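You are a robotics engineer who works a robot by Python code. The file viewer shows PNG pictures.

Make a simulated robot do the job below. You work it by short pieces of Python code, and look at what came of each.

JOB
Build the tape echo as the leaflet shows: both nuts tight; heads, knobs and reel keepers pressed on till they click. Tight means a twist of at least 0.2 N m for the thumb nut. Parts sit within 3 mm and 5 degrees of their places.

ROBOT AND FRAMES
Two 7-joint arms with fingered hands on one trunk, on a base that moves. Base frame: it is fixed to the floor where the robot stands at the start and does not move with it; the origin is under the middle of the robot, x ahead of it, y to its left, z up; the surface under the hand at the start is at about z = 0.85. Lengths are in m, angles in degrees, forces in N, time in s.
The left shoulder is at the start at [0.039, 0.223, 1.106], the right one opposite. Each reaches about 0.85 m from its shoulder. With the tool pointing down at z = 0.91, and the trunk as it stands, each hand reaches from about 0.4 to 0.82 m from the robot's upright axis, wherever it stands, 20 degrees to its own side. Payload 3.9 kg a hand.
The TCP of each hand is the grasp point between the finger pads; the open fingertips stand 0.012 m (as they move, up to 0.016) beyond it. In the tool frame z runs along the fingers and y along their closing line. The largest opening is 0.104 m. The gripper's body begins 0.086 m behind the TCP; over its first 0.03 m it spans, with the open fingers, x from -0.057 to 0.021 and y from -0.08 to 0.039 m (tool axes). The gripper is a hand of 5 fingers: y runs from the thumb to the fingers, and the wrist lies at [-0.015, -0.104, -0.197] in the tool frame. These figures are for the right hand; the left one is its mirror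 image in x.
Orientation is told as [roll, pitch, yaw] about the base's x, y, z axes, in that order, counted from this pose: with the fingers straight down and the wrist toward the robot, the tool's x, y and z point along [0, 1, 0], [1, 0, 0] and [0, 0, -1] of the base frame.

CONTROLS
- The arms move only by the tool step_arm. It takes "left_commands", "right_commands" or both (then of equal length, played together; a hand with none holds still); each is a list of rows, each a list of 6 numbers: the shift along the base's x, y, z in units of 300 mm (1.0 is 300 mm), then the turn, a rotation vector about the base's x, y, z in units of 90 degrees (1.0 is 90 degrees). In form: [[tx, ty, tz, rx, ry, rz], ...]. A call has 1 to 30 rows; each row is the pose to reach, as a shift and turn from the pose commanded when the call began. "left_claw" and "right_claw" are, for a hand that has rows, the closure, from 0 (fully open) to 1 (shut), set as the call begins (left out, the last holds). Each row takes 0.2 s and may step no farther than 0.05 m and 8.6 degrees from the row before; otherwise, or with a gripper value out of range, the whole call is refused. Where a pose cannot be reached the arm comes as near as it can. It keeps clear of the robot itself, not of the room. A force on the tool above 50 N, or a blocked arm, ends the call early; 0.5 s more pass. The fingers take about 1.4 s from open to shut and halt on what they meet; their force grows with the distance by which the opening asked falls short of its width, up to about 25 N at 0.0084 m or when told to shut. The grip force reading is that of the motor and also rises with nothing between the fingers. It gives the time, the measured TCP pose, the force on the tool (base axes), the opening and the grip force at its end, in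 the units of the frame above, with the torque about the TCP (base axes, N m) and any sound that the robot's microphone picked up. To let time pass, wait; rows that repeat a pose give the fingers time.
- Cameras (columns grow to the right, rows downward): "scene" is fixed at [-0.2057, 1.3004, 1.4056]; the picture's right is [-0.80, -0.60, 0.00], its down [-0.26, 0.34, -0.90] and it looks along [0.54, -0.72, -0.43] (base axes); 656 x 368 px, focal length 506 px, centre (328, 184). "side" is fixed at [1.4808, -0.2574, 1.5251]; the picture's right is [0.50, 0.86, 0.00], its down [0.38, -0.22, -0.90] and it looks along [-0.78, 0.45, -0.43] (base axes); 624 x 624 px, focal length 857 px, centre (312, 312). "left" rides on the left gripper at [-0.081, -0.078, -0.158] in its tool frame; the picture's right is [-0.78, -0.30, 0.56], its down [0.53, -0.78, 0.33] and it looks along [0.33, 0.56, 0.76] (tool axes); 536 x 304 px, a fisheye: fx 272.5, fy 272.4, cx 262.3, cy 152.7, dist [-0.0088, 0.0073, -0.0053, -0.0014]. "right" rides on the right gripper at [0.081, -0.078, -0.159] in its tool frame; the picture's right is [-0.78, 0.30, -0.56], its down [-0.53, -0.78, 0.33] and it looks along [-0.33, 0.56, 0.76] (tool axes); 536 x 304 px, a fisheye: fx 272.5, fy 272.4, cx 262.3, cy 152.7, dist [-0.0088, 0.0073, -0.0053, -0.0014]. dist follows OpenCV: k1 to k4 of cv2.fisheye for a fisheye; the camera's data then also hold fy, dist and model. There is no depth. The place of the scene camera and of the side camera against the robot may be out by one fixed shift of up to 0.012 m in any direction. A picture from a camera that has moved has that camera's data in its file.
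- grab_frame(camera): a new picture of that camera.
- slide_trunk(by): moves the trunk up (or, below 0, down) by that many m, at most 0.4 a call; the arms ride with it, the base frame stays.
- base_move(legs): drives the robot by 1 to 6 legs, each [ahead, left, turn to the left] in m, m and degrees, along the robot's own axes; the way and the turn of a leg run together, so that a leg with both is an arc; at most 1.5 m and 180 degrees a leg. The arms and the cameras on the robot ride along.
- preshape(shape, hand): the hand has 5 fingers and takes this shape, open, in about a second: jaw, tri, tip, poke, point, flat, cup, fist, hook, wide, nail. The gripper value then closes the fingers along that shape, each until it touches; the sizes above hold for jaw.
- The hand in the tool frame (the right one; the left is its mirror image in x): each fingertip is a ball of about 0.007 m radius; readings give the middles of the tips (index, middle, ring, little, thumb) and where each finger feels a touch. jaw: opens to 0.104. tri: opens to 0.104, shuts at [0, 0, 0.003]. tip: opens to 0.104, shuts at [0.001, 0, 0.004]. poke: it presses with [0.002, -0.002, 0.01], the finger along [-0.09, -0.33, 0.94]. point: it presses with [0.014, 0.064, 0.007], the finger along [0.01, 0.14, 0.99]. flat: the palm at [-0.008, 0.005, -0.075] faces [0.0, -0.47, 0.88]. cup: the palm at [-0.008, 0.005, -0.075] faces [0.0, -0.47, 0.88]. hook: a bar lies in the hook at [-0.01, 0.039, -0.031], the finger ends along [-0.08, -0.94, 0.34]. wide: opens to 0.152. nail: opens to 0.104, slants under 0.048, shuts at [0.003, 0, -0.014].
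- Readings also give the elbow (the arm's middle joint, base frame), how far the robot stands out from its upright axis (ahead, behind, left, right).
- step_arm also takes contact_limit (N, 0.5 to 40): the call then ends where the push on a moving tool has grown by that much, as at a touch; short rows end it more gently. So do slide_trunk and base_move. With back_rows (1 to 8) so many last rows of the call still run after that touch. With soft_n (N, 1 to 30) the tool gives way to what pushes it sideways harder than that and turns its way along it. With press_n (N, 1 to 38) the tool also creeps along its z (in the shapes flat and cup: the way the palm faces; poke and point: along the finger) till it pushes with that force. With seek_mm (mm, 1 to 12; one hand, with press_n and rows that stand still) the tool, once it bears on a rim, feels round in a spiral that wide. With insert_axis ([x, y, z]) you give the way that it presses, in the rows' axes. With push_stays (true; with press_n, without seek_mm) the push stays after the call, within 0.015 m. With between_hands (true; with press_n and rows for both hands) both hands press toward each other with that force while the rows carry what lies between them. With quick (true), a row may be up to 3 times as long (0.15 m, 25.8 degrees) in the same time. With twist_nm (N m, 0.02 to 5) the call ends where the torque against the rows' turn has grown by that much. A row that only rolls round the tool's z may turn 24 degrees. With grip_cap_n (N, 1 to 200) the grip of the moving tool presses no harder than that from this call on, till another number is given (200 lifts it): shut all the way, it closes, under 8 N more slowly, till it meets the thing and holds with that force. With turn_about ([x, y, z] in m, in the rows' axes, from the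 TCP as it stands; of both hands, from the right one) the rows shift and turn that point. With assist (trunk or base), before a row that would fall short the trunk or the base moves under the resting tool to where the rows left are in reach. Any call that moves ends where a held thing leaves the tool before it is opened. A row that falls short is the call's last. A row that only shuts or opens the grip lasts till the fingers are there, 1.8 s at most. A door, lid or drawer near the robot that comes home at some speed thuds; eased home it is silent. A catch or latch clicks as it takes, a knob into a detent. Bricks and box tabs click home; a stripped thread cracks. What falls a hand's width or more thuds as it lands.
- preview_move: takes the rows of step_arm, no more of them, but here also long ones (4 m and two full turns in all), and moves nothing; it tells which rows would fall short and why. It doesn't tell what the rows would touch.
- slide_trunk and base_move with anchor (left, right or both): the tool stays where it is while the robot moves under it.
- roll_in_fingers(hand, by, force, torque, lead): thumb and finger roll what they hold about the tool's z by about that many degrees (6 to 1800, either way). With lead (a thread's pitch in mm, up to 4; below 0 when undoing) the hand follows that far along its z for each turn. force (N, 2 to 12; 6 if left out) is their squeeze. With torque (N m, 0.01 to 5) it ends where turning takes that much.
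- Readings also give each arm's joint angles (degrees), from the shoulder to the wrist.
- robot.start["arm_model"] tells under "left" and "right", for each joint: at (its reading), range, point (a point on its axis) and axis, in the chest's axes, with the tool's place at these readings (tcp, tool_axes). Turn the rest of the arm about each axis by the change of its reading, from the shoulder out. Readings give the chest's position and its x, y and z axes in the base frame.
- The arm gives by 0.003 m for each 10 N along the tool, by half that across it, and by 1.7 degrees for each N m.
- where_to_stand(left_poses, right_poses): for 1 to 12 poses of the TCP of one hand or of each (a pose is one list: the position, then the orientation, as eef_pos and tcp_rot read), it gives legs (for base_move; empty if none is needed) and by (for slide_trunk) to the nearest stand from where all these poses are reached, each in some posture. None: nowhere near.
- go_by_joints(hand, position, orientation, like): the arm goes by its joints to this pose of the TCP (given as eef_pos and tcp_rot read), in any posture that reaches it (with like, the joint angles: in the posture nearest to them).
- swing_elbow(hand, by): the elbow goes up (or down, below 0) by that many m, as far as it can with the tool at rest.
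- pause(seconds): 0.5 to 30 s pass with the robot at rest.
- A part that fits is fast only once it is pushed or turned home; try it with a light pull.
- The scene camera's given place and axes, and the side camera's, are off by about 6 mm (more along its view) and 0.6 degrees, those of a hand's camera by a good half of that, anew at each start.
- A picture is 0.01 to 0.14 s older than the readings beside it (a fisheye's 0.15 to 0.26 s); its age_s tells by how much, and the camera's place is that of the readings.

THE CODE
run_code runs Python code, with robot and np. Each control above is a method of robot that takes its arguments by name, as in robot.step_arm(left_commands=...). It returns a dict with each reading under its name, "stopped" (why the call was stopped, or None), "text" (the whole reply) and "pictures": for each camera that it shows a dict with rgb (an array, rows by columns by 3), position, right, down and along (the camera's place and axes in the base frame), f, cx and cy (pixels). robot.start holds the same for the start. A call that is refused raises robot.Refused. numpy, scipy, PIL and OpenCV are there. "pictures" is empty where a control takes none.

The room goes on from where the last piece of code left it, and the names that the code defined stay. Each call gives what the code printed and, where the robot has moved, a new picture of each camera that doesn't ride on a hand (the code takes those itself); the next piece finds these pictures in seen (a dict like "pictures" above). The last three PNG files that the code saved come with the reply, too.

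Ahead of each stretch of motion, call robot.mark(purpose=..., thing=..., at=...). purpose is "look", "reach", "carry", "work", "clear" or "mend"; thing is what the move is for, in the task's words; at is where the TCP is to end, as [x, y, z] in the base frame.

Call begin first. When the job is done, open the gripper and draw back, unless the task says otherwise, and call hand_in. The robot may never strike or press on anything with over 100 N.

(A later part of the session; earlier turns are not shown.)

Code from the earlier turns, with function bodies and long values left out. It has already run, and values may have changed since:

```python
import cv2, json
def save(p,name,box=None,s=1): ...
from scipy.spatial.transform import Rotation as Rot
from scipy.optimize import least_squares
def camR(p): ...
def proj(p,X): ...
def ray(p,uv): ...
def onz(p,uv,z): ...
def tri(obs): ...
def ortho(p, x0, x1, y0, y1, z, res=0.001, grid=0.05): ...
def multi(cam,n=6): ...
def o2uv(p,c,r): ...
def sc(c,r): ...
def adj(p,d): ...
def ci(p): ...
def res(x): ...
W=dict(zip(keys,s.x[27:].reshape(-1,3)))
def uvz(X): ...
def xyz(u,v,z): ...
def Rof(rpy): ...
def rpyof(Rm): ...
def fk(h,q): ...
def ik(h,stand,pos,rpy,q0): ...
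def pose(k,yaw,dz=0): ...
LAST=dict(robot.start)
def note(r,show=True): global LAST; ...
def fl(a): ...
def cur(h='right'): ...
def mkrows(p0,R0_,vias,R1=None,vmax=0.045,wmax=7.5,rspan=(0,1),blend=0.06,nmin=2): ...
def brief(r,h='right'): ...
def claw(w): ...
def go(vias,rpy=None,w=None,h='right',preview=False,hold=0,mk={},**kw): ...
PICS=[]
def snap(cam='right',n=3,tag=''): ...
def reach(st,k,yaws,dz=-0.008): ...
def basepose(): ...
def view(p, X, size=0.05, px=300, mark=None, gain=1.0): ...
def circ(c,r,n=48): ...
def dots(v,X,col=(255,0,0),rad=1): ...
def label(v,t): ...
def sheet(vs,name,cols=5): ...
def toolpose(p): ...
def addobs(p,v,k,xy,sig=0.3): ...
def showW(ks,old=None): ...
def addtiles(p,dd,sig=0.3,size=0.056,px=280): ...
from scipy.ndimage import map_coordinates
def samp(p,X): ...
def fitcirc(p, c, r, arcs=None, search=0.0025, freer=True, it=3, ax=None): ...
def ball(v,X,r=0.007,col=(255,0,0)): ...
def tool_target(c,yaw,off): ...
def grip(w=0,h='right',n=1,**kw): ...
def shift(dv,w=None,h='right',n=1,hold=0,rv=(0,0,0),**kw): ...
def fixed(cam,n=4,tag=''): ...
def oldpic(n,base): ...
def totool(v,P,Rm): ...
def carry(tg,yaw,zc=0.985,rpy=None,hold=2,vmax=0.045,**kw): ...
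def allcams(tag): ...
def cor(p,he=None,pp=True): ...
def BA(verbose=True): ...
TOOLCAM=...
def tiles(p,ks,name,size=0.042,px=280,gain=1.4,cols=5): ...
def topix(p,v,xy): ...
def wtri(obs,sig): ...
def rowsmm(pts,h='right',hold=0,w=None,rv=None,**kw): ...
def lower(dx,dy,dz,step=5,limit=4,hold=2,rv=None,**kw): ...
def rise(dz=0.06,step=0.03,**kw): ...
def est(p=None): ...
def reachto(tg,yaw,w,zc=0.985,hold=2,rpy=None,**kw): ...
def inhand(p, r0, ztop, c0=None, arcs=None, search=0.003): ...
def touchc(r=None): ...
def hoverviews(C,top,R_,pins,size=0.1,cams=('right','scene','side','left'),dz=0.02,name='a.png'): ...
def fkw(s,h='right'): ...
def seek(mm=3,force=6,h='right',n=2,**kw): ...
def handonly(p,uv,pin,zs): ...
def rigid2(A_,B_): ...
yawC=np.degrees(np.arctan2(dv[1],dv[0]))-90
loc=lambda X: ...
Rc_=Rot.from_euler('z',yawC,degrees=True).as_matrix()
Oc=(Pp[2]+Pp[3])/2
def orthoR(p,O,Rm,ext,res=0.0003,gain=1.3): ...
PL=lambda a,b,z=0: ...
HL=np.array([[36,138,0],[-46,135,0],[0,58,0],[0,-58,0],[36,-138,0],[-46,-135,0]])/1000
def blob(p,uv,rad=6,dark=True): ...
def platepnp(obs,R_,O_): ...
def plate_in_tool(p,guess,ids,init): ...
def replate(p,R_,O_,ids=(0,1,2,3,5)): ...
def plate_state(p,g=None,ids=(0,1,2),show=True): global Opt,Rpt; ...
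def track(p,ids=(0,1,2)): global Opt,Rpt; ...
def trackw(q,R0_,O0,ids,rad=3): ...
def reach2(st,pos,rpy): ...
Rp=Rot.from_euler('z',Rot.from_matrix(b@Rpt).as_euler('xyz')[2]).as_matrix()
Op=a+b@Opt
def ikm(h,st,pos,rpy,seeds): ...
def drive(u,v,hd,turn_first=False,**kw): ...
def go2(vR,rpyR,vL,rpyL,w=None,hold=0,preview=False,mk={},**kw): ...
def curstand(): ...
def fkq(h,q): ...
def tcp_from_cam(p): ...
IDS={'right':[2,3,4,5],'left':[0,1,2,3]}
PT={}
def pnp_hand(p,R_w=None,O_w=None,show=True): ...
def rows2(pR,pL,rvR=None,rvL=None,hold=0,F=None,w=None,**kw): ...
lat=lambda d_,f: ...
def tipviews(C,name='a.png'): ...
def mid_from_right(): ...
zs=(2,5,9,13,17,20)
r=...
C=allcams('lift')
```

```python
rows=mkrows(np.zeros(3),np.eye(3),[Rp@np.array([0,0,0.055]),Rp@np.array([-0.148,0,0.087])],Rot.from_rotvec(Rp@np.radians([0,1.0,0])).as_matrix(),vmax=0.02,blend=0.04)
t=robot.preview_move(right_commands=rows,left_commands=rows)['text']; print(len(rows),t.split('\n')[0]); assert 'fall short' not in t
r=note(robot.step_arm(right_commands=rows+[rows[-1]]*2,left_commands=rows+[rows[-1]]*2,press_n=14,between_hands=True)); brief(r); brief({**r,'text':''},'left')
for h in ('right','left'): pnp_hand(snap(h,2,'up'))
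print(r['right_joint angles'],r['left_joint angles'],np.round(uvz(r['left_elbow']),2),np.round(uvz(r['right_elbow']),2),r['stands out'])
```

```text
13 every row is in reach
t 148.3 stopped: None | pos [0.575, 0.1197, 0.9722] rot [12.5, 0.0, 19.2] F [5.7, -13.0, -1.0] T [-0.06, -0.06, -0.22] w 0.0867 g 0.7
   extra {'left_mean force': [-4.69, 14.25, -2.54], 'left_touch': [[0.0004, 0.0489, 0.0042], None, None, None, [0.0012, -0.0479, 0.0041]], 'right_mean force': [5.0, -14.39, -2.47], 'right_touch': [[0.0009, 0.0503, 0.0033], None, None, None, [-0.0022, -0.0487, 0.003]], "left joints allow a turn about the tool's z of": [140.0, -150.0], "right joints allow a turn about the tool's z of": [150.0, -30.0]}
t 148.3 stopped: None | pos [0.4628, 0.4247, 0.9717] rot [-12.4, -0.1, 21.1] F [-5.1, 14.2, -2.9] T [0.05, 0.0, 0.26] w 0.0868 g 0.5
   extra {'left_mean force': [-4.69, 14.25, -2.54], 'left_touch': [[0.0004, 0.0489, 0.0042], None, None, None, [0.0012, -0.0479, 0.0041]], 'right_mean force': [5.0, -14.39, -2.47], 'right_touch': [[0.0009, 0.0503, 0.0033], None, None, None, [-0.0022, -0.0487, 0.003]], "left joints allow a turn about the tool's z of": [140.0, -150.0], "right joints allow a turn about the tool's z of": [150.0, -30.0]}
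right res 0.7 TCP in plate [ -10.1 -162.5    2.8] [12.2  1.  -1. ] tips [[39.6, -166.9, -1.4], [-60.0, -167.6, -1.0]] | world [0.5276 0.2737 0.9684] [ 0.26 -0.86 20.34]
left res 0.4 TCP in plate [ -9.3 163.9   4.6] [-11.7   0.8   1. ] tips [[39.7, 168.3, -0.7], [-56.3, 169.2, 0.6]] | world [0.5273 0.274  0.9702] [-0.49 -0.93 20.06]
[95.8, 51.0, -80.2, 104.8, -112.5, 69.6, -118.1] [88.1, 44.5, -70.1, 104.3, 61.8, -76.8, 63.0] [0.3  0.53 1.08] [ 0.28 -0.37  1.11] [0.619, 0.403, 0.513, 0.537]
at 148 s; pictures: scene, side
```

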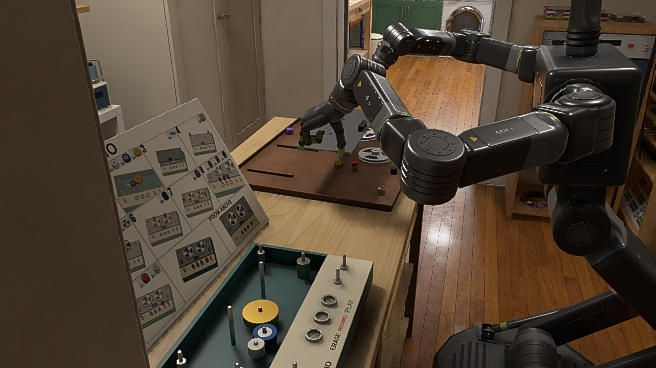

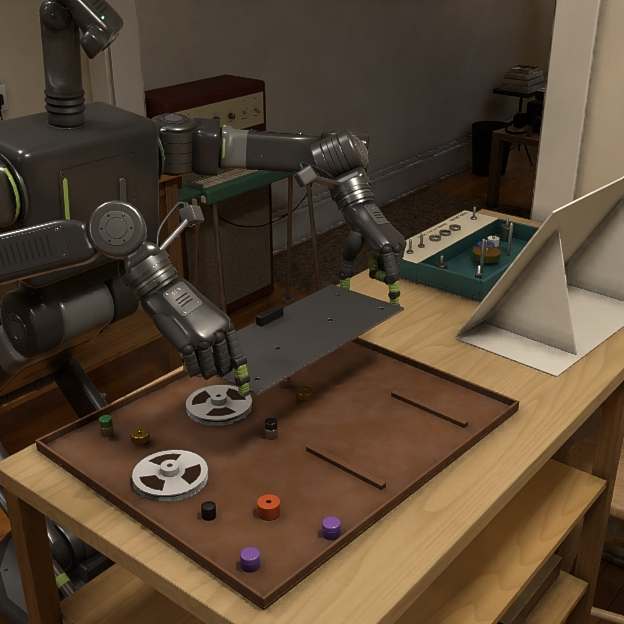

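```python
def edgepts():
    E=[]
    for t in np.arange(-155,156,6): E+=[((61.5,t),(1,0)),((-80,t),(-1,0))]
    for t in np.arange(-74,57,4): E+=[((t,163),(0,1)),((t,-163),(0,-1))]
    return np.array([[*e[0],0] for e in E])/1000,np.array([[*e[1],0] for e in E],float)
EP,EN=edgepts()
def plate_edges(q,R_,O_,mask=None,it=3,search=2.5,holes=(),ret=False):
    # fit the plate's top outline (and hole rims) in camera q; R_,O_ in q's frame
    P,N=EP,EN
    if mask is not None: P,N=P[mask],N[mask]
    tt=np.linspace(0,2*np.pi,16,endpoint=False); nn=np.stack([np.cos(tt),np.sin(tt),0*tt],1)
    for i in holes: P=np.r_[P,HL[i]+nn*0.00365]; N=np.r_[N,-nn]
    g=q['rgb'].astype(float).mean(2)
    for k in range(it):
        uv=proj(q,O_+P@R_.T); tg_=proj(q,O_+(P+np.cross([0,0,1],N)*0.0005)@R_.T)-uv; n=np.c_[tg_[:,1],-tg_[:,0]]; n/=np.linalg.norm(n,axis=1)[:,None]
        n*=np.sign(((proj(q,O_+(P+N*0.0005)@R_.T)-uv)*n).sum(1))[:,None]
        ok=(uv[:,0]>6)&(uv[:,0]<g.shape[1]-6)&(uv[:,1]>6)&(uv[:,1]<g.shape[0]-6)
        s=np.arange(-search,search+0.01,0.1); S_=uv[:,None]+n[:,None]*s[None,:,None]
        I=map_coordinates(g,[S_[...,1],S_[...,0]],order=3,mode='nearest'); G=-np.gradient(cv2.GaussianBlur(I,(0,0),sigmaX=4,sigmaY=0.1),axis=1)
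        j=G.argmax(1); st=G.max(1); ok&=(j>1)&(j<len(s)-2)&(st>0.8)
        tgt=uv+n*s[j][:,None]; w=np.sqrt(np.minimum(st,4)/4)*ok
        f=lambda x:w*((proj(q,O_+x[:3]+P@(Rot.from_rotvec(x[3:]).as_matrix()@R_).T)-tgt)*n).sum(1)/0.2
        o=least_squares(f,np.zeros(6),x_scale=0.001,loss='cauchy'); O_=O_+o.x[:3]; R_=Rot.from_rotvec(o.x[3:]).as_matrix()@R_
    return (R_,O_,int(ok.sum()),float(np.median(np.abs(o.fun[ok]))*0.2))
def pe_hand(p,show=True):
    h=p['cam']; T=dict(cor(TOOLCAM[h]),rgb=p['rgb']); a,b=tcp_from_cam(p); sg=1 if h=='left' else -1
    mask=(EP[:,1]*sg>-0.10)&~((EP[:,0]<-0.07)&(np.abs(EP[:,1])<0.04))&~((np.abs(EP[:,1])>0.162)&((np.abs(EP[:,0]-0.04)<0.014)|(np.abs(EP[:,0]+0.057)<0.014)))
    R_,O_,n,e=plate_edges(T,*PT[h],mask,holes=IDS[h]); PT[h]=(R_,O_)
    if show: print(h,p['tag'],n,round(e,2),'TCP in plate',np.round(-R_.T@O_*1000,1),np.round(rpyof(R_.T),2),'| world',np.round(a+b@O_,4),np.round(Rot.from_matrix(b@R_).as_euler('xyz',degrees=True),2))
    return a+b@O_,b@R_
for q in PICS:
    if q['tag'] in ('lift','up'): pe_hand(q)
ups=[q for q in PICS if q['tag']=='up']; lf=[q for q in PICS if q['tag']=='lift'][-2:]
sheet([cv2.resize(np.dstack([a['rgb'][...,1],b['rgb'][...,1],b['rgb'][...,1]]),None,fx=2.2,fy=2.2,interpolation=cv2.INTER_CUBIC) for a,b in zip(lf,ups)],'a.png',1)
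```

```text
code67:22: RuntimeWarning: invalid value encountered in sqrt
  tgt=uv+n*s[j][:,None]; w=np.sqrt(np.minimum(st,4)/4)*ok
Traceback (most recent call last):
  File "code67", line 33, in <module>
    if q['tag'] in ('lift','up'): pe_hand(q)
                                  ~~~~~~~^^^
  File "code67", line 29, in pe_hand
    R_,O_,n,e=plate_edges(T,*PT[h],mask,holes=IDS[h]); PT[h]=(R_,O_)
              ~~~~~~~~~~~^^^^^^^^^^^^^^^^^^^^^^^^^^^^
  File "code67", line 24, in plate_edges
    o=least_squares(f,np.zeros(6),x_scale=0.001,loss='cauchy'); O_=O_+o.x[:3]; R_=Rot.from_rotvec(o.x[3:]).as_matrix()@R_
ValueError: Residuals are not finite in the initial point.
at 148 s; pictures: none, as the robot has not moved
```

```python
def plate_edges(q,R_,O_,mask=None,it=3,search=2.5,holes=()):
    P,N=EP,EN
    if mask is not None: P,N=P[mask],N[mask]
    tt=np.linspace(0,2*np.pi,16,endpoint=False); nn=np.stack([np.cos(tt),np.sin(tt),0*tt],1)
    for i in holes: P=np.r_[P,HL[i]+nn*0.00365]; N=np.r_[N,-nn]
    g=q['rgb'].astype(float).mean(2)
    for k in range(it):
        uv=proj(q,O_+P@R_.T); tg_=proj(q,O_+(P+np.cross([0,0,1],N)*0.0005)@R_.T)-uv; n=np.c_[tg_[:,1],-tg_[:,0]]; n/=np.linalg.norm(n,axis=1)[:,None]
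        n*=np.sign(((proj(q,O_+(P+N*0.0005)@R_.T)-uv)*n).sum(1))[:,None]
        ok=(uv[:,0]>6)&(uv[:,0]<g.shape[1]-6)&(uv[:,1]>6)&(uv[:,1]<g.shape[0]-6)
        s=np.arange(-search,search+0.01,0.1); S_=uv[:,None]+n[:,None]*s[None,:,None]
        I=map_coordinates(g,[S_[...,1],S_[...,0]],order=3,mode='nearest'); G=-np.gradient(cv2.GaussianBlur(I,(0,0),sigmaX=4,sigmaY=0.1),axis=1)
        j=G.argmax(1); st=G.max(1); ok&=(j>1)&(j<len(s)-2)&(st>0.8)
        tgt=uv+n*s[j][:,None]; w=np.sqrt(np.clip(st,0,4)/4)*ok
        f=lambda x:w*((proj(q,O_+x[:3]+P@(Rot.from_rotvec(x[3:]).as_matrix()@R_).T)-tgt)*n).sum(1)/0.2
        o=least_squares(f,np.zeros(6),x_scale=0.001,loss='cauchy'); O_=O_+o.x[:3]; R_=Rot.from_rotvec(o.x[3:]).as_matrix()@R_
    return (R_,O_,int(ok.sum()),float(np.median(np.abs(o.fun[ok]))*0.2))
for q in PICS:
    if q['tag'] in ('lift','up'): pe_hand(q)
ups=[q for q in PICS if q['tag']=='up']; lf=[q for q in PICS if q['tag']=='lift'][-2:]
sheet([cv2.resize(np.dstack([a['rgb'][...,1],b['rgb'][...,1],b['rgb'][...,1]]),None,fx=2.2,fy=2.2,interpolation=cv2.INTER_CUBIC) for a,b in zip(lf,ups)],'a.png',1)
```

```text
right lift 146 0.12 TCP in plate [  -9.3 -163.4    1. ] [12.59 -0.61 -0.44] | world [0.6661 0.3252 0.8818] [-0.26 -0.07 20.06]
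left lift 144 0.1 TCP in plate [ -8.6 164.4   3.1] [-12.08  -0.36   0.66] | world [0.6663 0.3259 0.8818] [-1.000e-02 -3.800e-01  2.023e+01]
right lift 146 0.1 TCP in plate [  -9.3 -163.4    1.1] [12.56 -0.59 -0.44] | world [0.666  0.3253 0.8817] [-0.22 -0.1  20.07]
left lift 144 0.1 TCP in plate [ -8.6 164.4   3.1] [-12.09  -0.35   0.67] | world [0.6662 0.326  0.8818] [-0.   -0.4  20.22]
right lift 146 0.11 TCP in plate [  -9.3 -163.4    1. ] [12.57 -0.61 -0.44] | world [0.666  0.3253 0.8817] [-0.23 -0.08 20.07]
left lift 144 0.1 TCP in plate [ -8.6 164.4   3.1] [-12.09  -0.35   0.66] | world [0.6662 0.326  0.8818] [-0.   -0.39 20.23]
right up 142 0.16 TCP in plate [  -9.9 -162.9    1.7] [12.61 -0.2  -0.98] | world [0.5273 0.2739 0.9682] [-0.1   0.36 20.3 ]
left up 144 0.09 TCP in plate [ -9.1 164.    3.8] [-12.04  -0.03   0.96] | world [0.527  0.2738 0.9698] [-0.13 -0.06 20.05]
at 148 s; pictures: a.png
```

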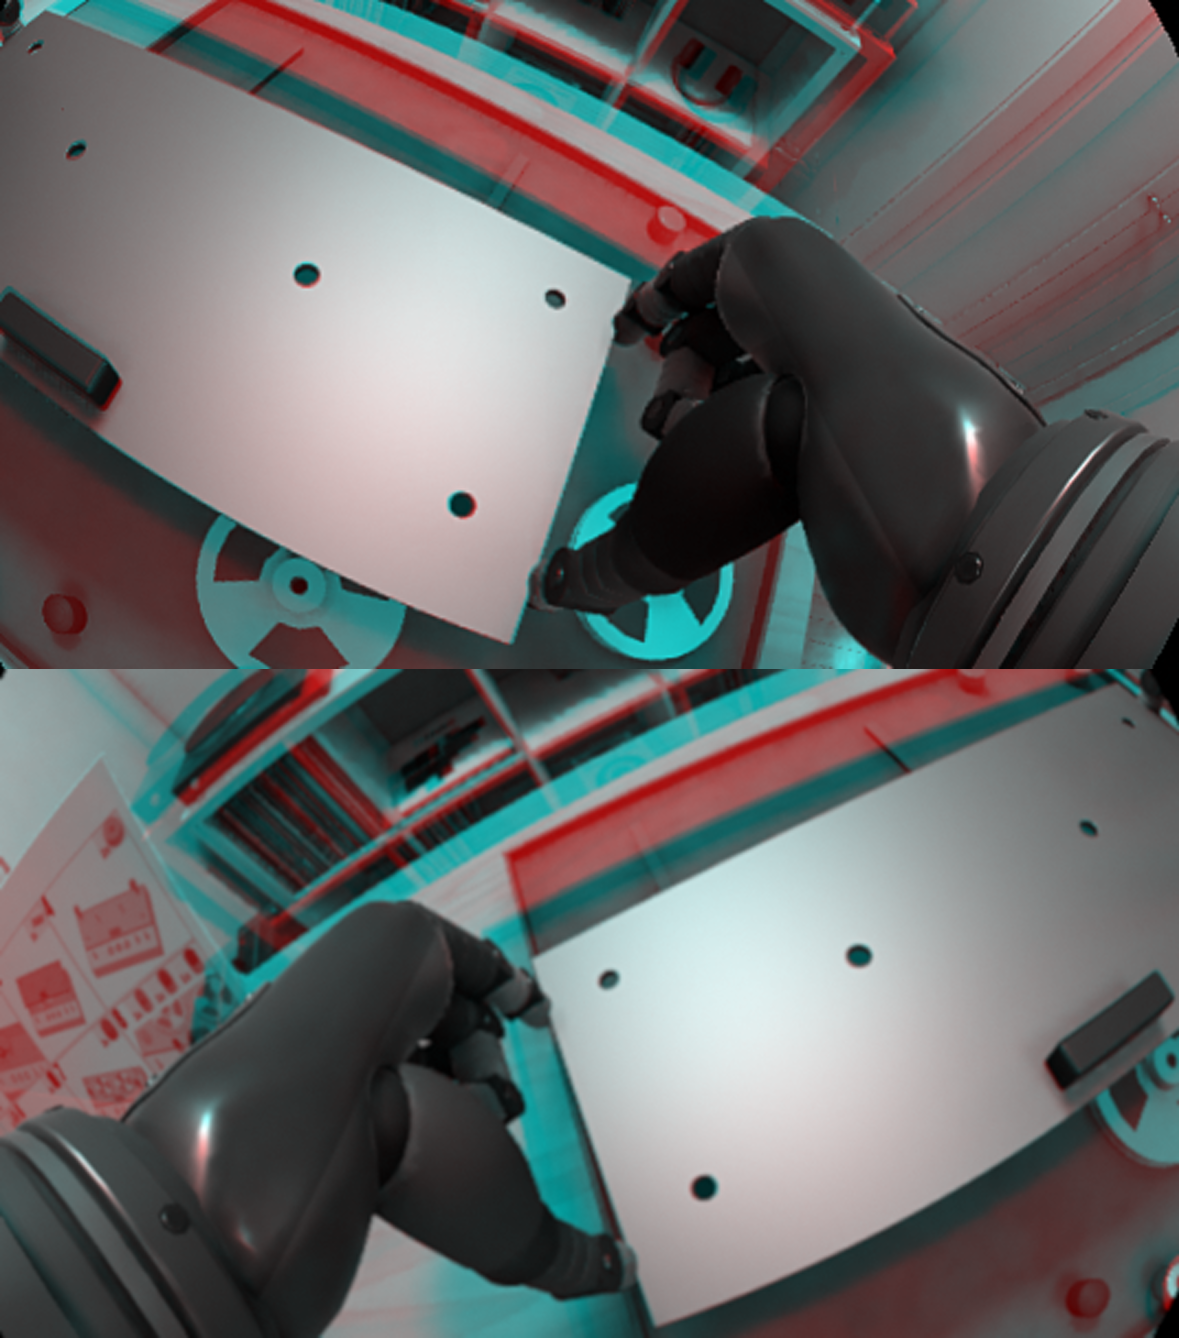

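```python
a,b,P=fkq('left',LAST['left_joint angles']); dlt=xyz(-0.039,0.615,0)
print([np.round(uvz(x+dlt),3).tolist() for x in (P[3],P[4],P[5],P[6])])
su,sv,hd=curstand()
robot.mark(purpose='carry',thing='deck plate',at=fl(cur()[0]+dlt))
r=drive(su-0.039,sv+0.615,hd); brief({**r,'text':''},'left')
r=note(robot.pause(seconds=0.8)); print({k:r[k] for k in r if 'mean' in k or 'touch' in k})
C=allcams('overcase')
for h in ('right','left'): pe_hand(C[h])
print(Oc,yawC); save(C['right'],'a.png',s=2.5); save(C['left'],'b.png',s=2.5)
```

```text
[[0.264, 1.145, 1.083], [0.331, 1.076, 1.108], [0.435, 0.908, 1.162], [0.469, 0.899, 1.119]]
t 152.1 stopped: None | pos [0.3244, 0.6918, 0.9721] rot [12.5, 0.0, 19.5] F [5.3, -13.5, -1.9] T [-0.03, -0.05, -0.23] w 0.0867 g 0.2
   extra {'left_touch': [[-0.0003, 0.0491, 0.0039], None, None, None, [0.0025, -0.0477, 0.0038]], 'right_touch': [[-0.0005, 0.0501, 0.0027], None, None, None, [-0.0012, -0.0492, 0.004]]}
   stand [-0.018  0.716] 20.8
t 152.1 stopped: None | pos [0.211, 0.9991, 0.9709] rot [-12.3, -0.1, 21.5] F [-4.5, 13.0, -1.8] T [0.02, 0.05, 0.23] w 0.0869 g 0.4
   extra {'left_touch': [[-0.0003, 0.0491, 0.0039], None, None, None, [0.0025, -0.0477, 0.0038]], 'right_touch': [[-0.0005, 0.0501, 0.0027], None, None, None, [-0.0012, -0.0492, 0.004]]}
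{'left_mean force': [-4.66, 13.62, -2.37], 'left_touch': [[0.0004, 0.0487, 0.0046], None, None, None, [0.0005, -0.0481, 0.0044]], 'right_mean force': [4.49, -13.18, -2.45], 'right_touch': [[0.0002, 0.0498, 0.0032], None, None, None, [-0.001, -0.0486, 0.0039]]}
right overcase 108 0.24 TCP in plate [  -9.5 -162.9    0.4] [12.99 -0.71 -0.75] | world [0.2754 0.8487 0.969 ] [-0.58  0.93 20.21]
left overcase 124 0.16 TCP in plate [ -8.8 164.3   3.1] [-12.26  -0.05   0.76] | world [0.2764 0.8485 0.969 ] [ 0.07  0.08 20.52]
[0.27116342 0.86271504 0.93229868] 20.99266061106094
at 153 s; pictures: scene, side, a.png, b.png
```

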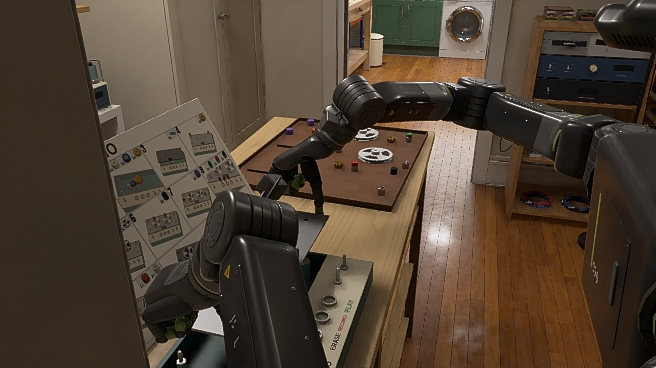

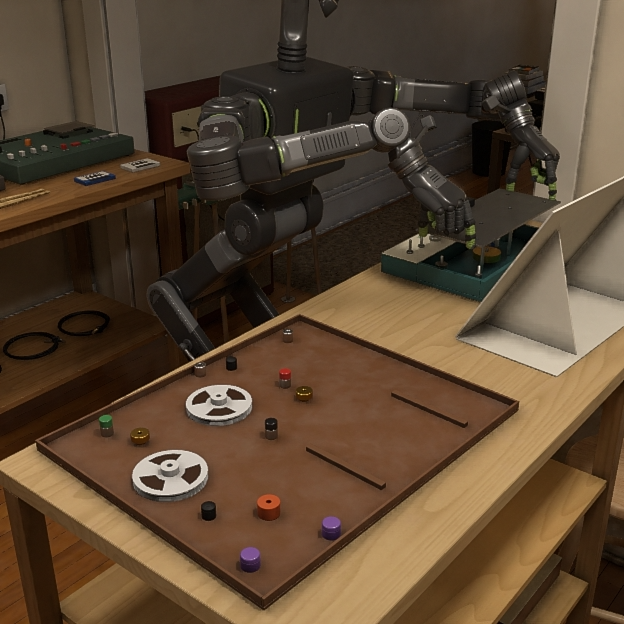

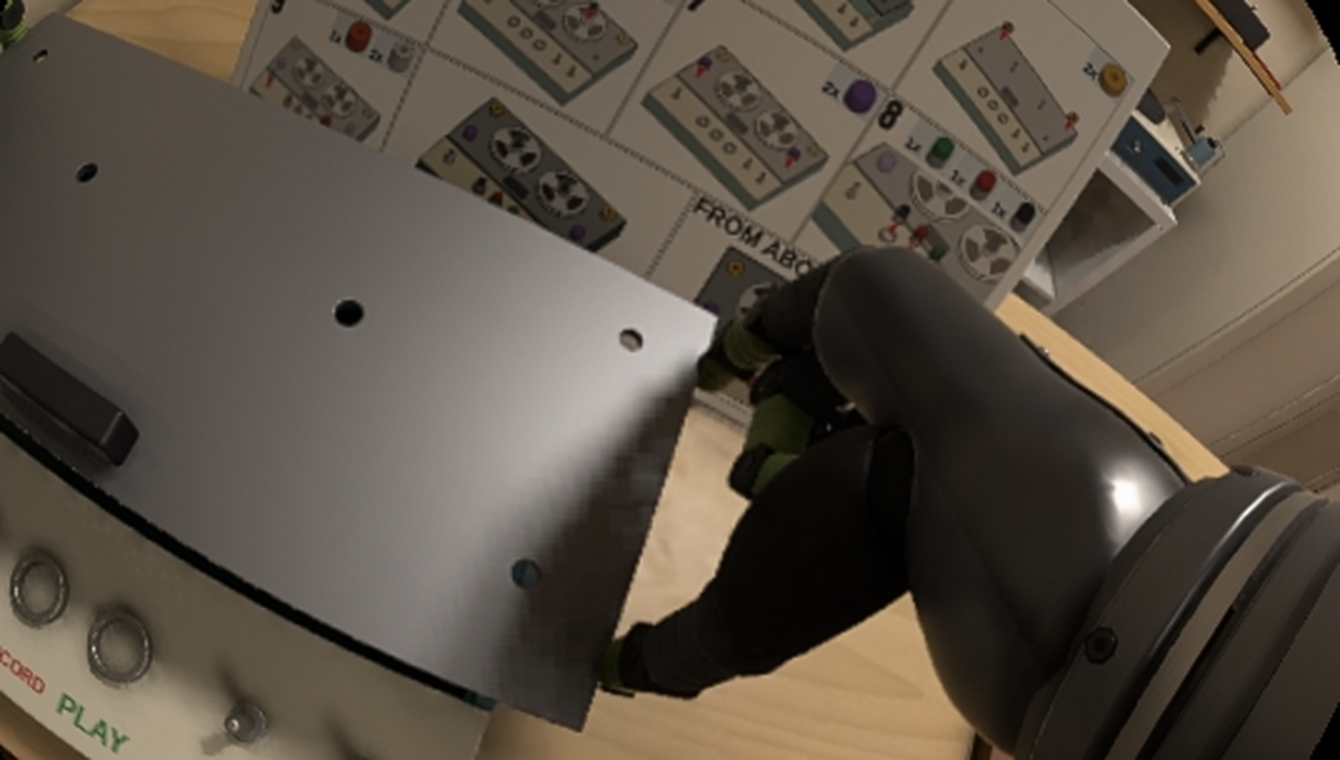

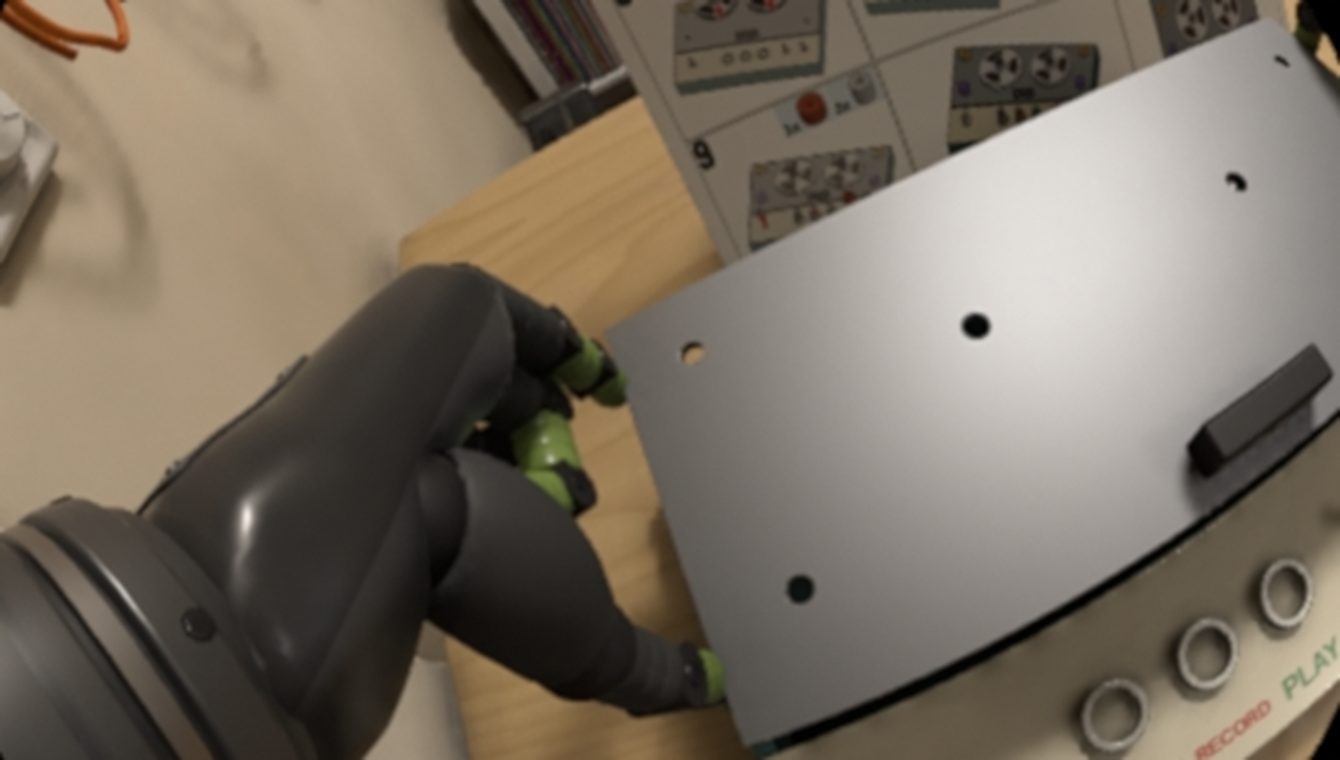

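```python
def plate_edges(q,R_,O_,mask=None,it=3,search=2.2,holes=()):
    P,N=EP,EN
    if mask is not None: P,N=P[mask],N[mask]
    tt=np.linspace(0,2*np.pi,16,endpoint=False); nn=np.stack([np.cos(tt),np.sin(tt),0*tt],1)
    for i in holes: P=np.r_[P,HL[i]+nn*0.00365]; N=np.r_[N,-nn]
    g=q['rgb'].astype(float)
    for k in range(it):
        uv=proj(q,O_+P@R_.T); tg_=proj(q,O_+(P+np.cross([0,0,1],N)*0.0005)@R_.T)-uv; n=np.c_[tg_[:,1],-tg_[:,0]]; n/=np.linalg.norm(n,axis=1)[:,None]
        ok=(uv[:,0]>6)&(uv[:,0]<g.shape[1]-6)&(uv[:,1]>6)&(uv[:,1]<g.shape[0]-6)
        s=np.arange(-search,search+0.01,0.1); S_=uv[:,None]+n[:,None]*s[None,:,None]
        I=np.stack([map_coordinates(g[...,c],[S_[...,1],S_[...,0]],order=3,mode='nearest') for c in range(3)],-1)
        G=np.linalg.norm(np.gradient(cv2.GaussianBlur(I,(0,0),sigmaX=4,sigmaY=0.1),axis=1),axis=2)/1.73
        j=G.argmax(1); st=G.max(1); ok&=(j>1)&(j<len(s)-2)&(st>0.6)
        tgt=uv+n*s[j][:,None]; w=np.sqrt(np.clip(st,0,4)/4)*ok
        f=lambda x:w*((proj(q,O_+x[:3]+P@(Rot.from_rotvec(x[3:]).as_matrix()@R_).T)-tgt)*n).sum(1)/0.2
        o=least_squares(f,np.zeros(6),x_scale=0.001,loss='cauchy'); O_=O_+o.x[:3]; R_=Rot.from_rotvec(o.x[3:]).as_matrix()@R_
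    return (R_,O_,int(ok.sum()),float(np.median(np.abs(o.fun[ok]))*0.2))
E2=[pe_hand(C[h]) for h in ('right','left')]
def pmove(da,db,dz,dyaw=0,droll=0,dpitch=0,fr=(0.5,1),frz=None,hold=0,**kw):
    frz=fr if frz is None else frz; out={}
    for h,sb in (('right',-1),('left',1)):
        dd=np.array([da-sb*164*np.radians(dyaw),db,0]); ez=sb*164*np.radians(droll)
        out[h]=([dd*f+[0,0,dz*g+ez*f] for f,g in zip(fr,frz)],[np.array([droll,dpitch,dyaw])*f for f in fr])
    return rows2(out['right'][0],out['left'][0],out['right'][1],out['left'][1],hold=hold,F=Rc_,**kw)
Om=(E2[0][0]+E2[1][0])/2; ym=np.mean([Rot.from_matrix(e[1]).as_euler('xyz',degrees=True)[2] for e in E2]); dd=(Oc-Om)@Rc_*1000; print(dd,yawC-ym)
r=pmove(dd[0],dd[1],(0.9425-Om[2])*1000,yawC-ym,fr=(0.2,0.55,0.85,1,1,1),frz=(0.05,0.2,0.45,0.7,0.9,1),hold=5)
C=allcams('hovP'); E2=[pe_hand(C[h]) for h in ('right','left')]
vs=tiles(C['right'],['sK','sR','sG','kO','kOc'],None)+tiles(C['left'],['sK','sR','sG','kL','kLc'],None)
for h,k in (('right','spR'),('right','spL'),('left','spL'),('left','spR'),('side','spR')):
    v=view(cor(C[h]),W[k]+[0,0,0.006],0.042,280,gain=1.8); dots(v,W[k],rad=1.5); dots(v,circ(np.r_[W[k][:2],0.9425],0.0037,16),(0,255,0)); label(v,h+k); vs.append(v)
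sheet(vs,'a.png',5)
```

```text
right overcase 140 0.17 TCP in plate [  -9.7 -163.     1.4] [12.81 -0.24 -0.84] | world [0.2752 0.8488 0.9687] [-0.39  0.47 20.32]
left overcase 143 0.17 TCP in plate [ -8.8 164.3   3.1] [-12.26  -0.1    0.76] | world [0.2763 0.8485 0.9691] [ 0.07  0.12 20.52]
[  0.71297994  14.78979921 -36.58666233] 0.5731242351371151
t 155.1 stopped None
right pos [0.3225, 0.7097, 0.9451] [12.6, 0.1, 20.3] F(plate axes) [ -0.3 -13.6  -2.2] T [-0.03 -0.03 -0.16] tips [[-0.0041, 0.0499, 0.0025], [-0.0068, -0.0497, 0.0033]] touch [[-0.0006, 0.0501, 0.0037], [-0.0015, -0.0493, 0.0041]]
left pos [0.2037, 1.0135, 0.944] [-12.2, 0.1, 21.9] F(plate axes) [ 0.4 13.3 -2.5] T [0.08 0.02 0.29] tips [[0.0046, 0.0497, 0.0042], [0.0069, -0.0468, 0.0033]] touch [[0.0001, 0.0499, 0.003], [0.0008, -0.0484, 0.0043]]
right hovP 136 0.15 TCP in plate [  -9.7 -163.2    1.9] [12.71  0.2  -0.78] | world [0.2716 0.8641 0.9424] [-0.15  0.06 21.21]
left hovP 143 0.17 TCP in plate [ -9.4 164.3   3.7] [-12.17   0.42   0.55] | world [0.2715 0.864  0.9418] [ 0.13 -0.27 21.21]
at 155 s; pictures: scene, side, a.png
```

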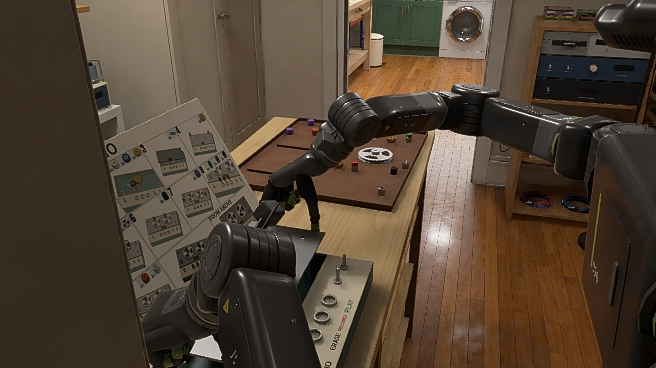

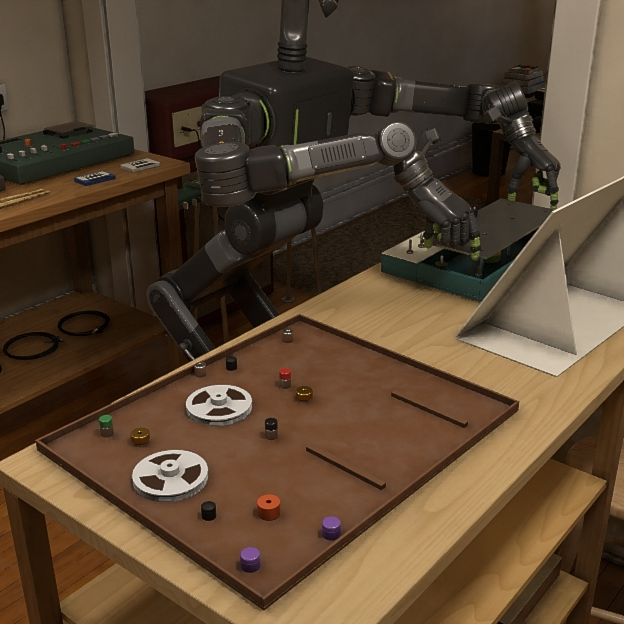

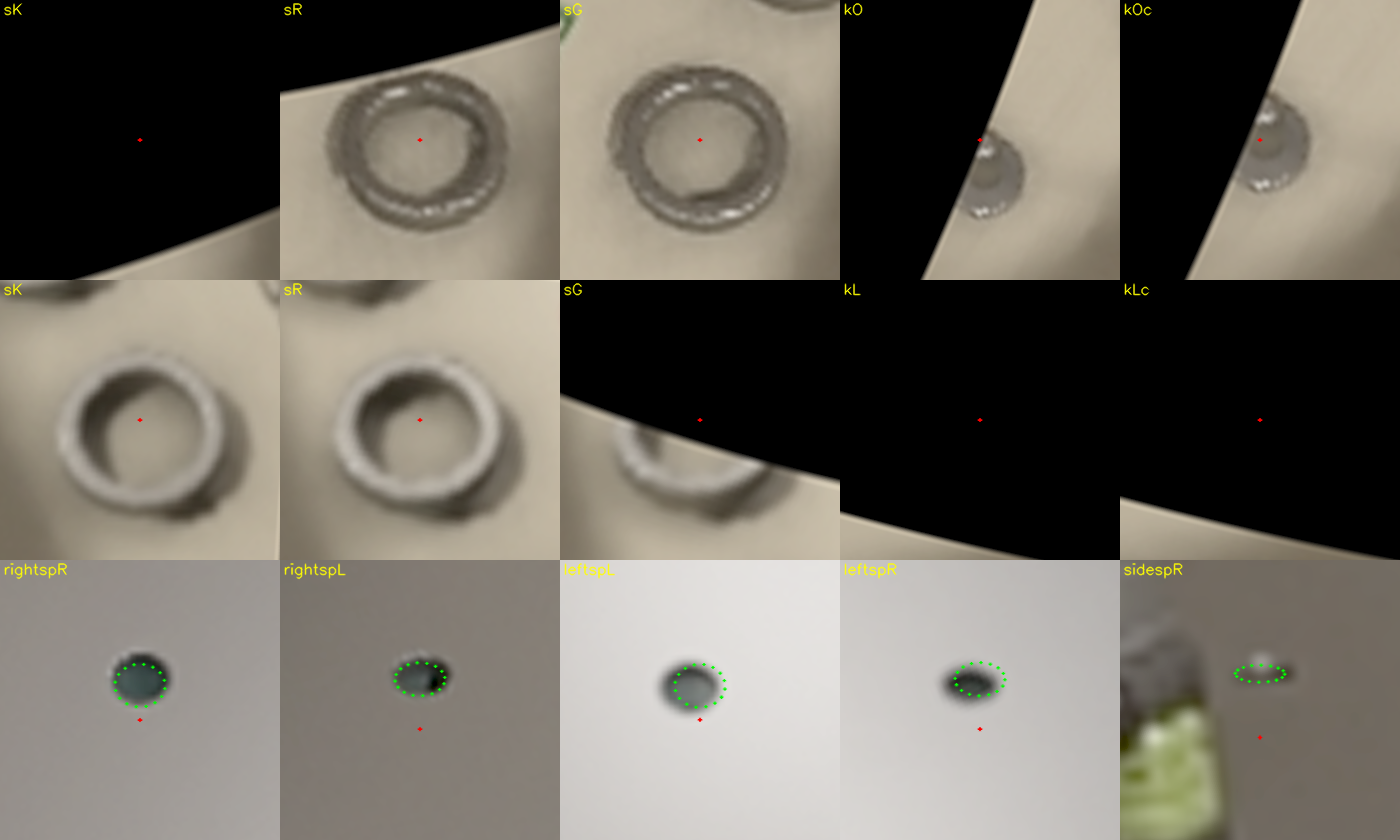

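```python
r=pmove(0,-0.8,-38,-0.15,fr=(0.6,1,1,1,1,1,1,1),frz=np.arange(1,9)/8,hold=2,contact_limit=4)
C=allcams('onP')
sheet([cv2.resize(C[h]['rgb'],None,fx=2.2,fy=2.2,interpolation=cv2.INTER_CUBIC) for h in ('right','left')],'a.png',1)
save(view(cor(C['side']),Oc-[0,0,0.03],0.36,1000,gain=1.6),'b.png')
```

```text
t 157.4 stopped None
right pos [0.3209, 0.7071, 0.9071] [12.6, 0.2, 20.2] F(plate axes) [ -0.2 -13.   -2.7] T [-0.04 -0.01 -0.23] tips [[-0.0041, 0.0499, 0.0025], [-0.0068, -0.0497, 0.0033]] touch [[-0.0004, 0.0507, 0.0037], [-0.0008, -0.0484, 0.004]]
left pos [0.2041, 1.0133, 0.9071] [-12.2, 0.1, 21.8] F(plate axes) [-0.1 12.9 -2.5] T [0.04 0.04 0.2 ] tips [[0.0041, 0.0488, 0.0043], [0.0071, -0.0487, 0.0036]] touch [[-0.0017, 0.0486, 0.004], [0.0015, -0.0507, 0.0044]]
at 157 s; pictures: scene, side, a.png, b.png
```

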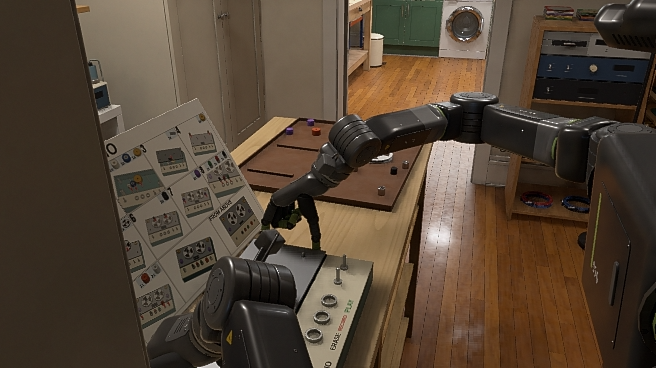

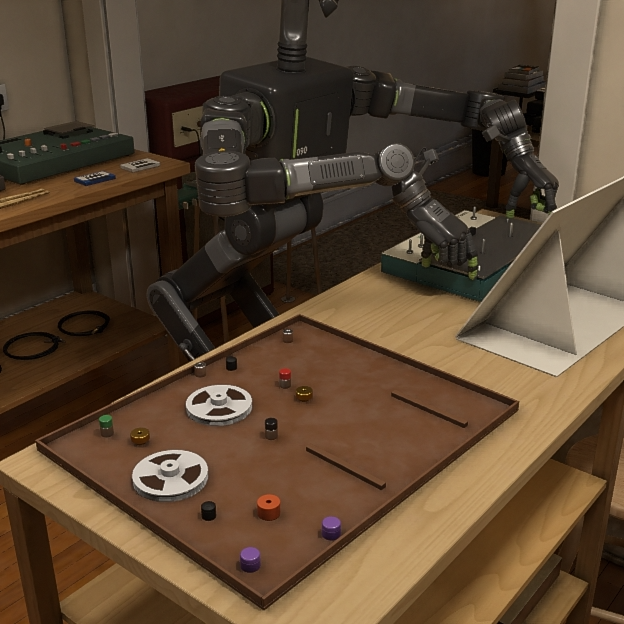

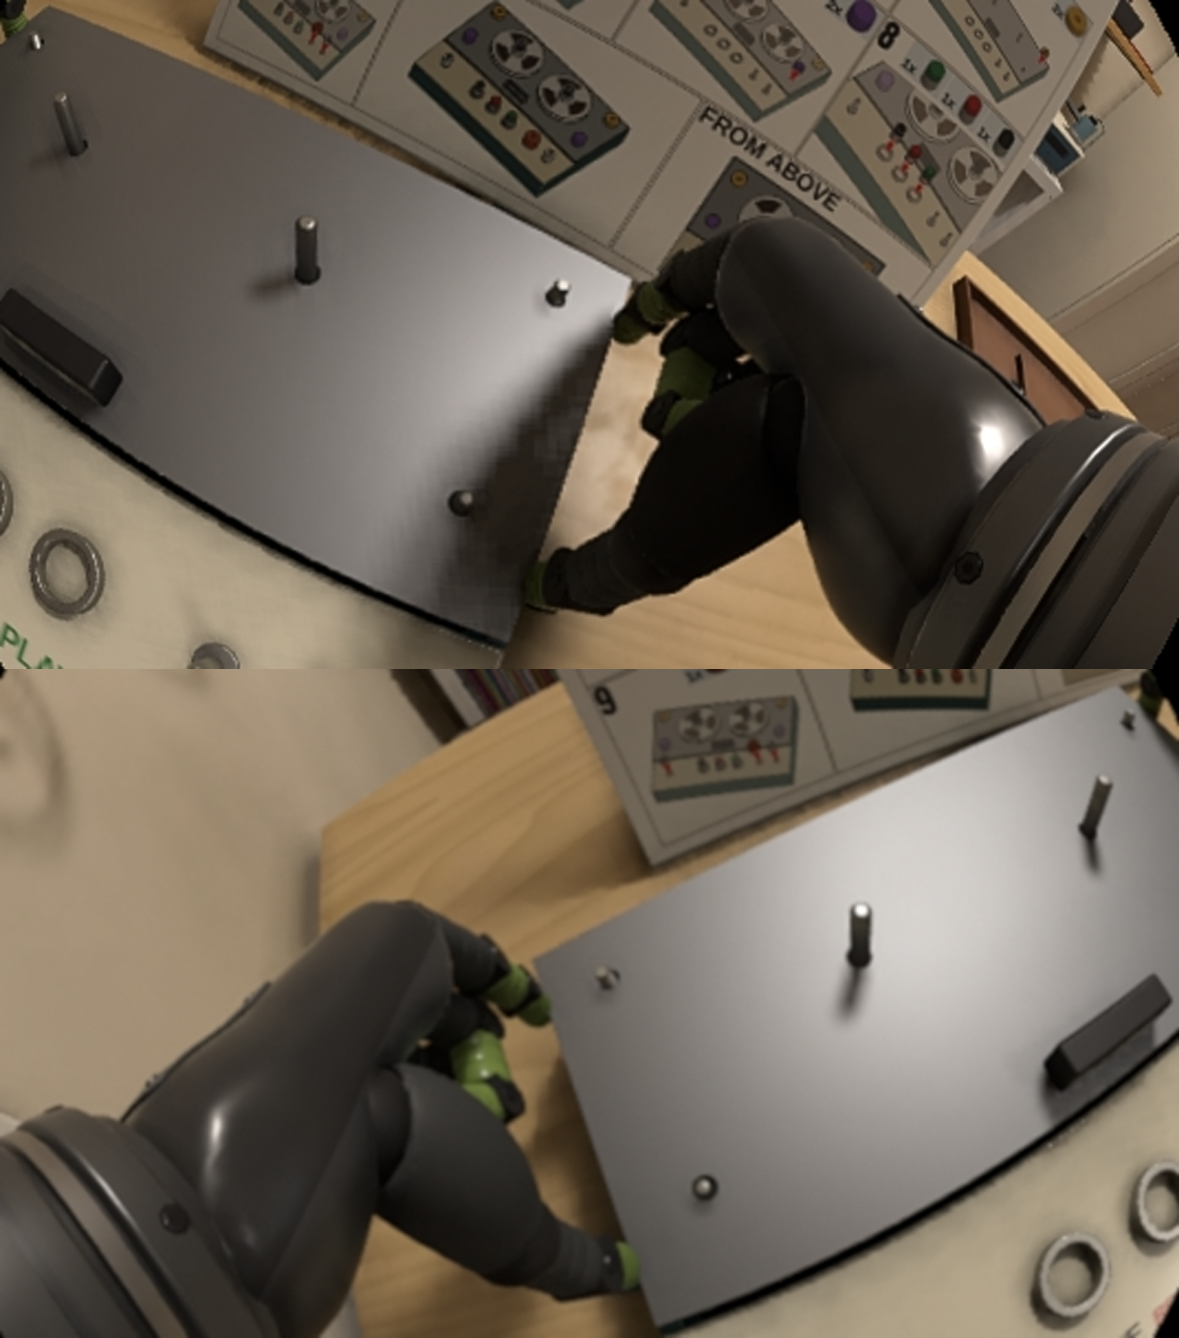

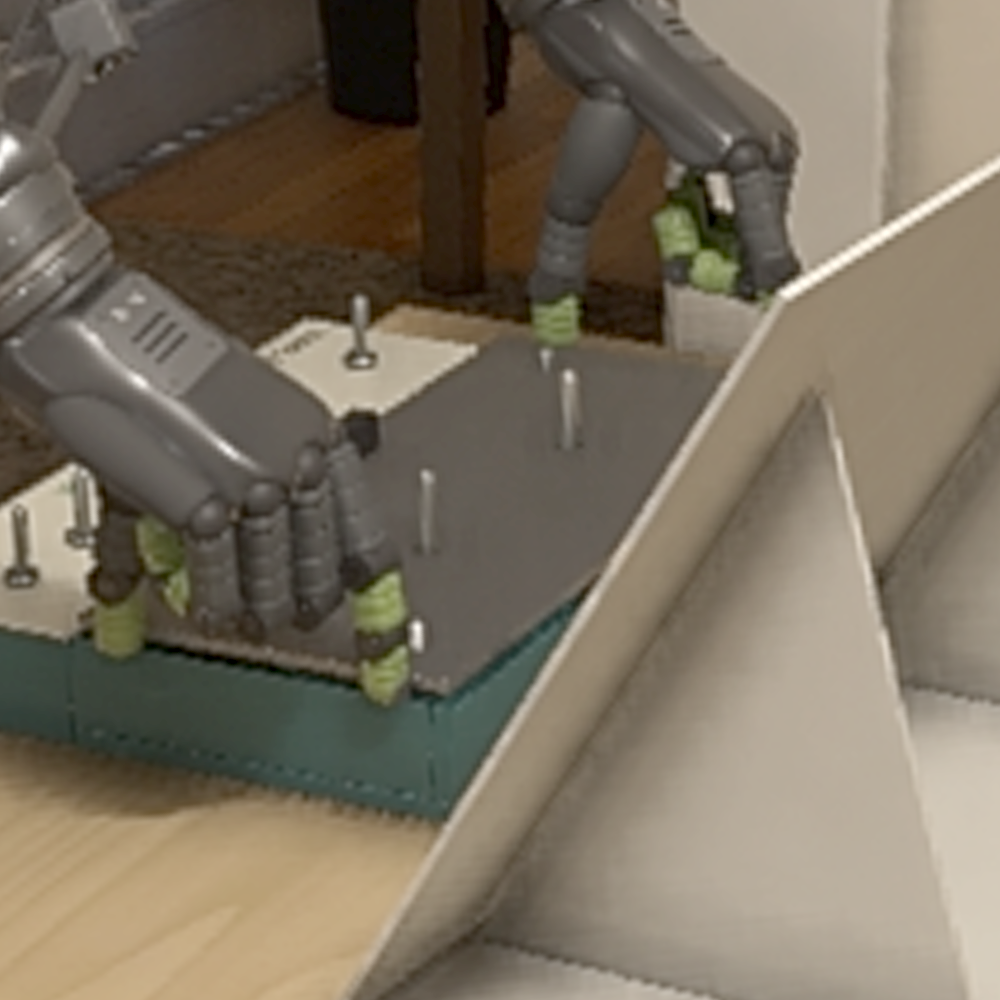

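```python
r=pmove(0,0,-8,fr=(1,1,1),frz=(0.4,0.75,1),hold=0,contact_limit=3)
robot.mark(purpose='clear',thing='deck plate',at=fl(cur()[0]+Rc_@np.array([0,-0.018,0])))
r=rows2([[0,-6,0],[0,-13,0],[0,-18,0]],[[0,6,0],[0,13,0],[0,17,0]],hold=3,F=Rc_)
C=allcams('relP')
sheet([cv2.resize(C[h]['rgb'],None,fx=2.2,fy=2.2,interpolation=cv2.INTER_CUBIC) for h in ('right','left')],'a.png',1)
for h in ('right','left'):
    a,b=tcp_from_cam(C[h]); PT[h]=(b.T@Rc_,b.T@(np.r_[Oc[:2],0.8975]-a)); pe_hand(C[h],False); pe_hand(C[h])
```

```text
t 158.4 stopped stopped in row 3 (left hand): the force on the tool changed by as much as was asked; the commanded pose now lies on the row's line, as far along as the tool got
right pos [0.3218, 0.7055, 0.907] [12.4, 0.3, 20.1] F(plate axes) [-0.2 -4.9  0.6] T [ 0.01 -0.01  0.  ] tips [[-0.0012, 0.0499, 0.0043], [-0.0044, -0.0497, 0.0023]] touch [[0.0028, 0.05, 0.0063], [0.0014, -0.0506, 0.0067]]
left pos [0.2039, 1.0152, 0.9068] [-12.2, 0.2, 22.1] F(plate axes) [-0.7  5.  -0.1] T [0.05 0.04 0.01] tips [[0.0014, 0.0495, 0.0042], [0.0044, -0.0501, 0.003]] touch [[-0.0013, 0.0498, 0.007], [0.0001, -0.0502, 0.0064]]
t 159.7 stopped None
right pos [0.3272, 0.6912, 0.9067] [12.6, 0.2, 20.2] F(plate axes) [ 0.5 -0.2 -0.4] T [-0.02 -0.    0.01] tips [[0.0002, 0.0512, 0.0039], [0.0, -0.0522, 0.0027]] touch [None, None]
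left pos [0.1987, 1.0285, 0.9091] [-12.3, 0.0, 21.9] F(plate axes) [ 0.1 -0.2  0. ] T [ 0.    0.   -0.05] tips [[-0.0005, 0.0508, 0.0041], [-0.0001, -0.0522, 0.0029]] touch [None, None]
right relP 138 0.15 TCP in plate [ -10.8 -180.8    6.9] [12.64  0.64 -0.71] | world [0.2712 0.8637 0.8991] [ 0.13 -0.28 20.99]
left relP 137 0.09 TCP in plate [ -9.5 180.4   8.9] [-12.13   0.16   0.68] | world [0.2709 0.8628 0.9004] [-0.15  0.06 20.92]
at 160 s; pictures: scene, side, a.png
```

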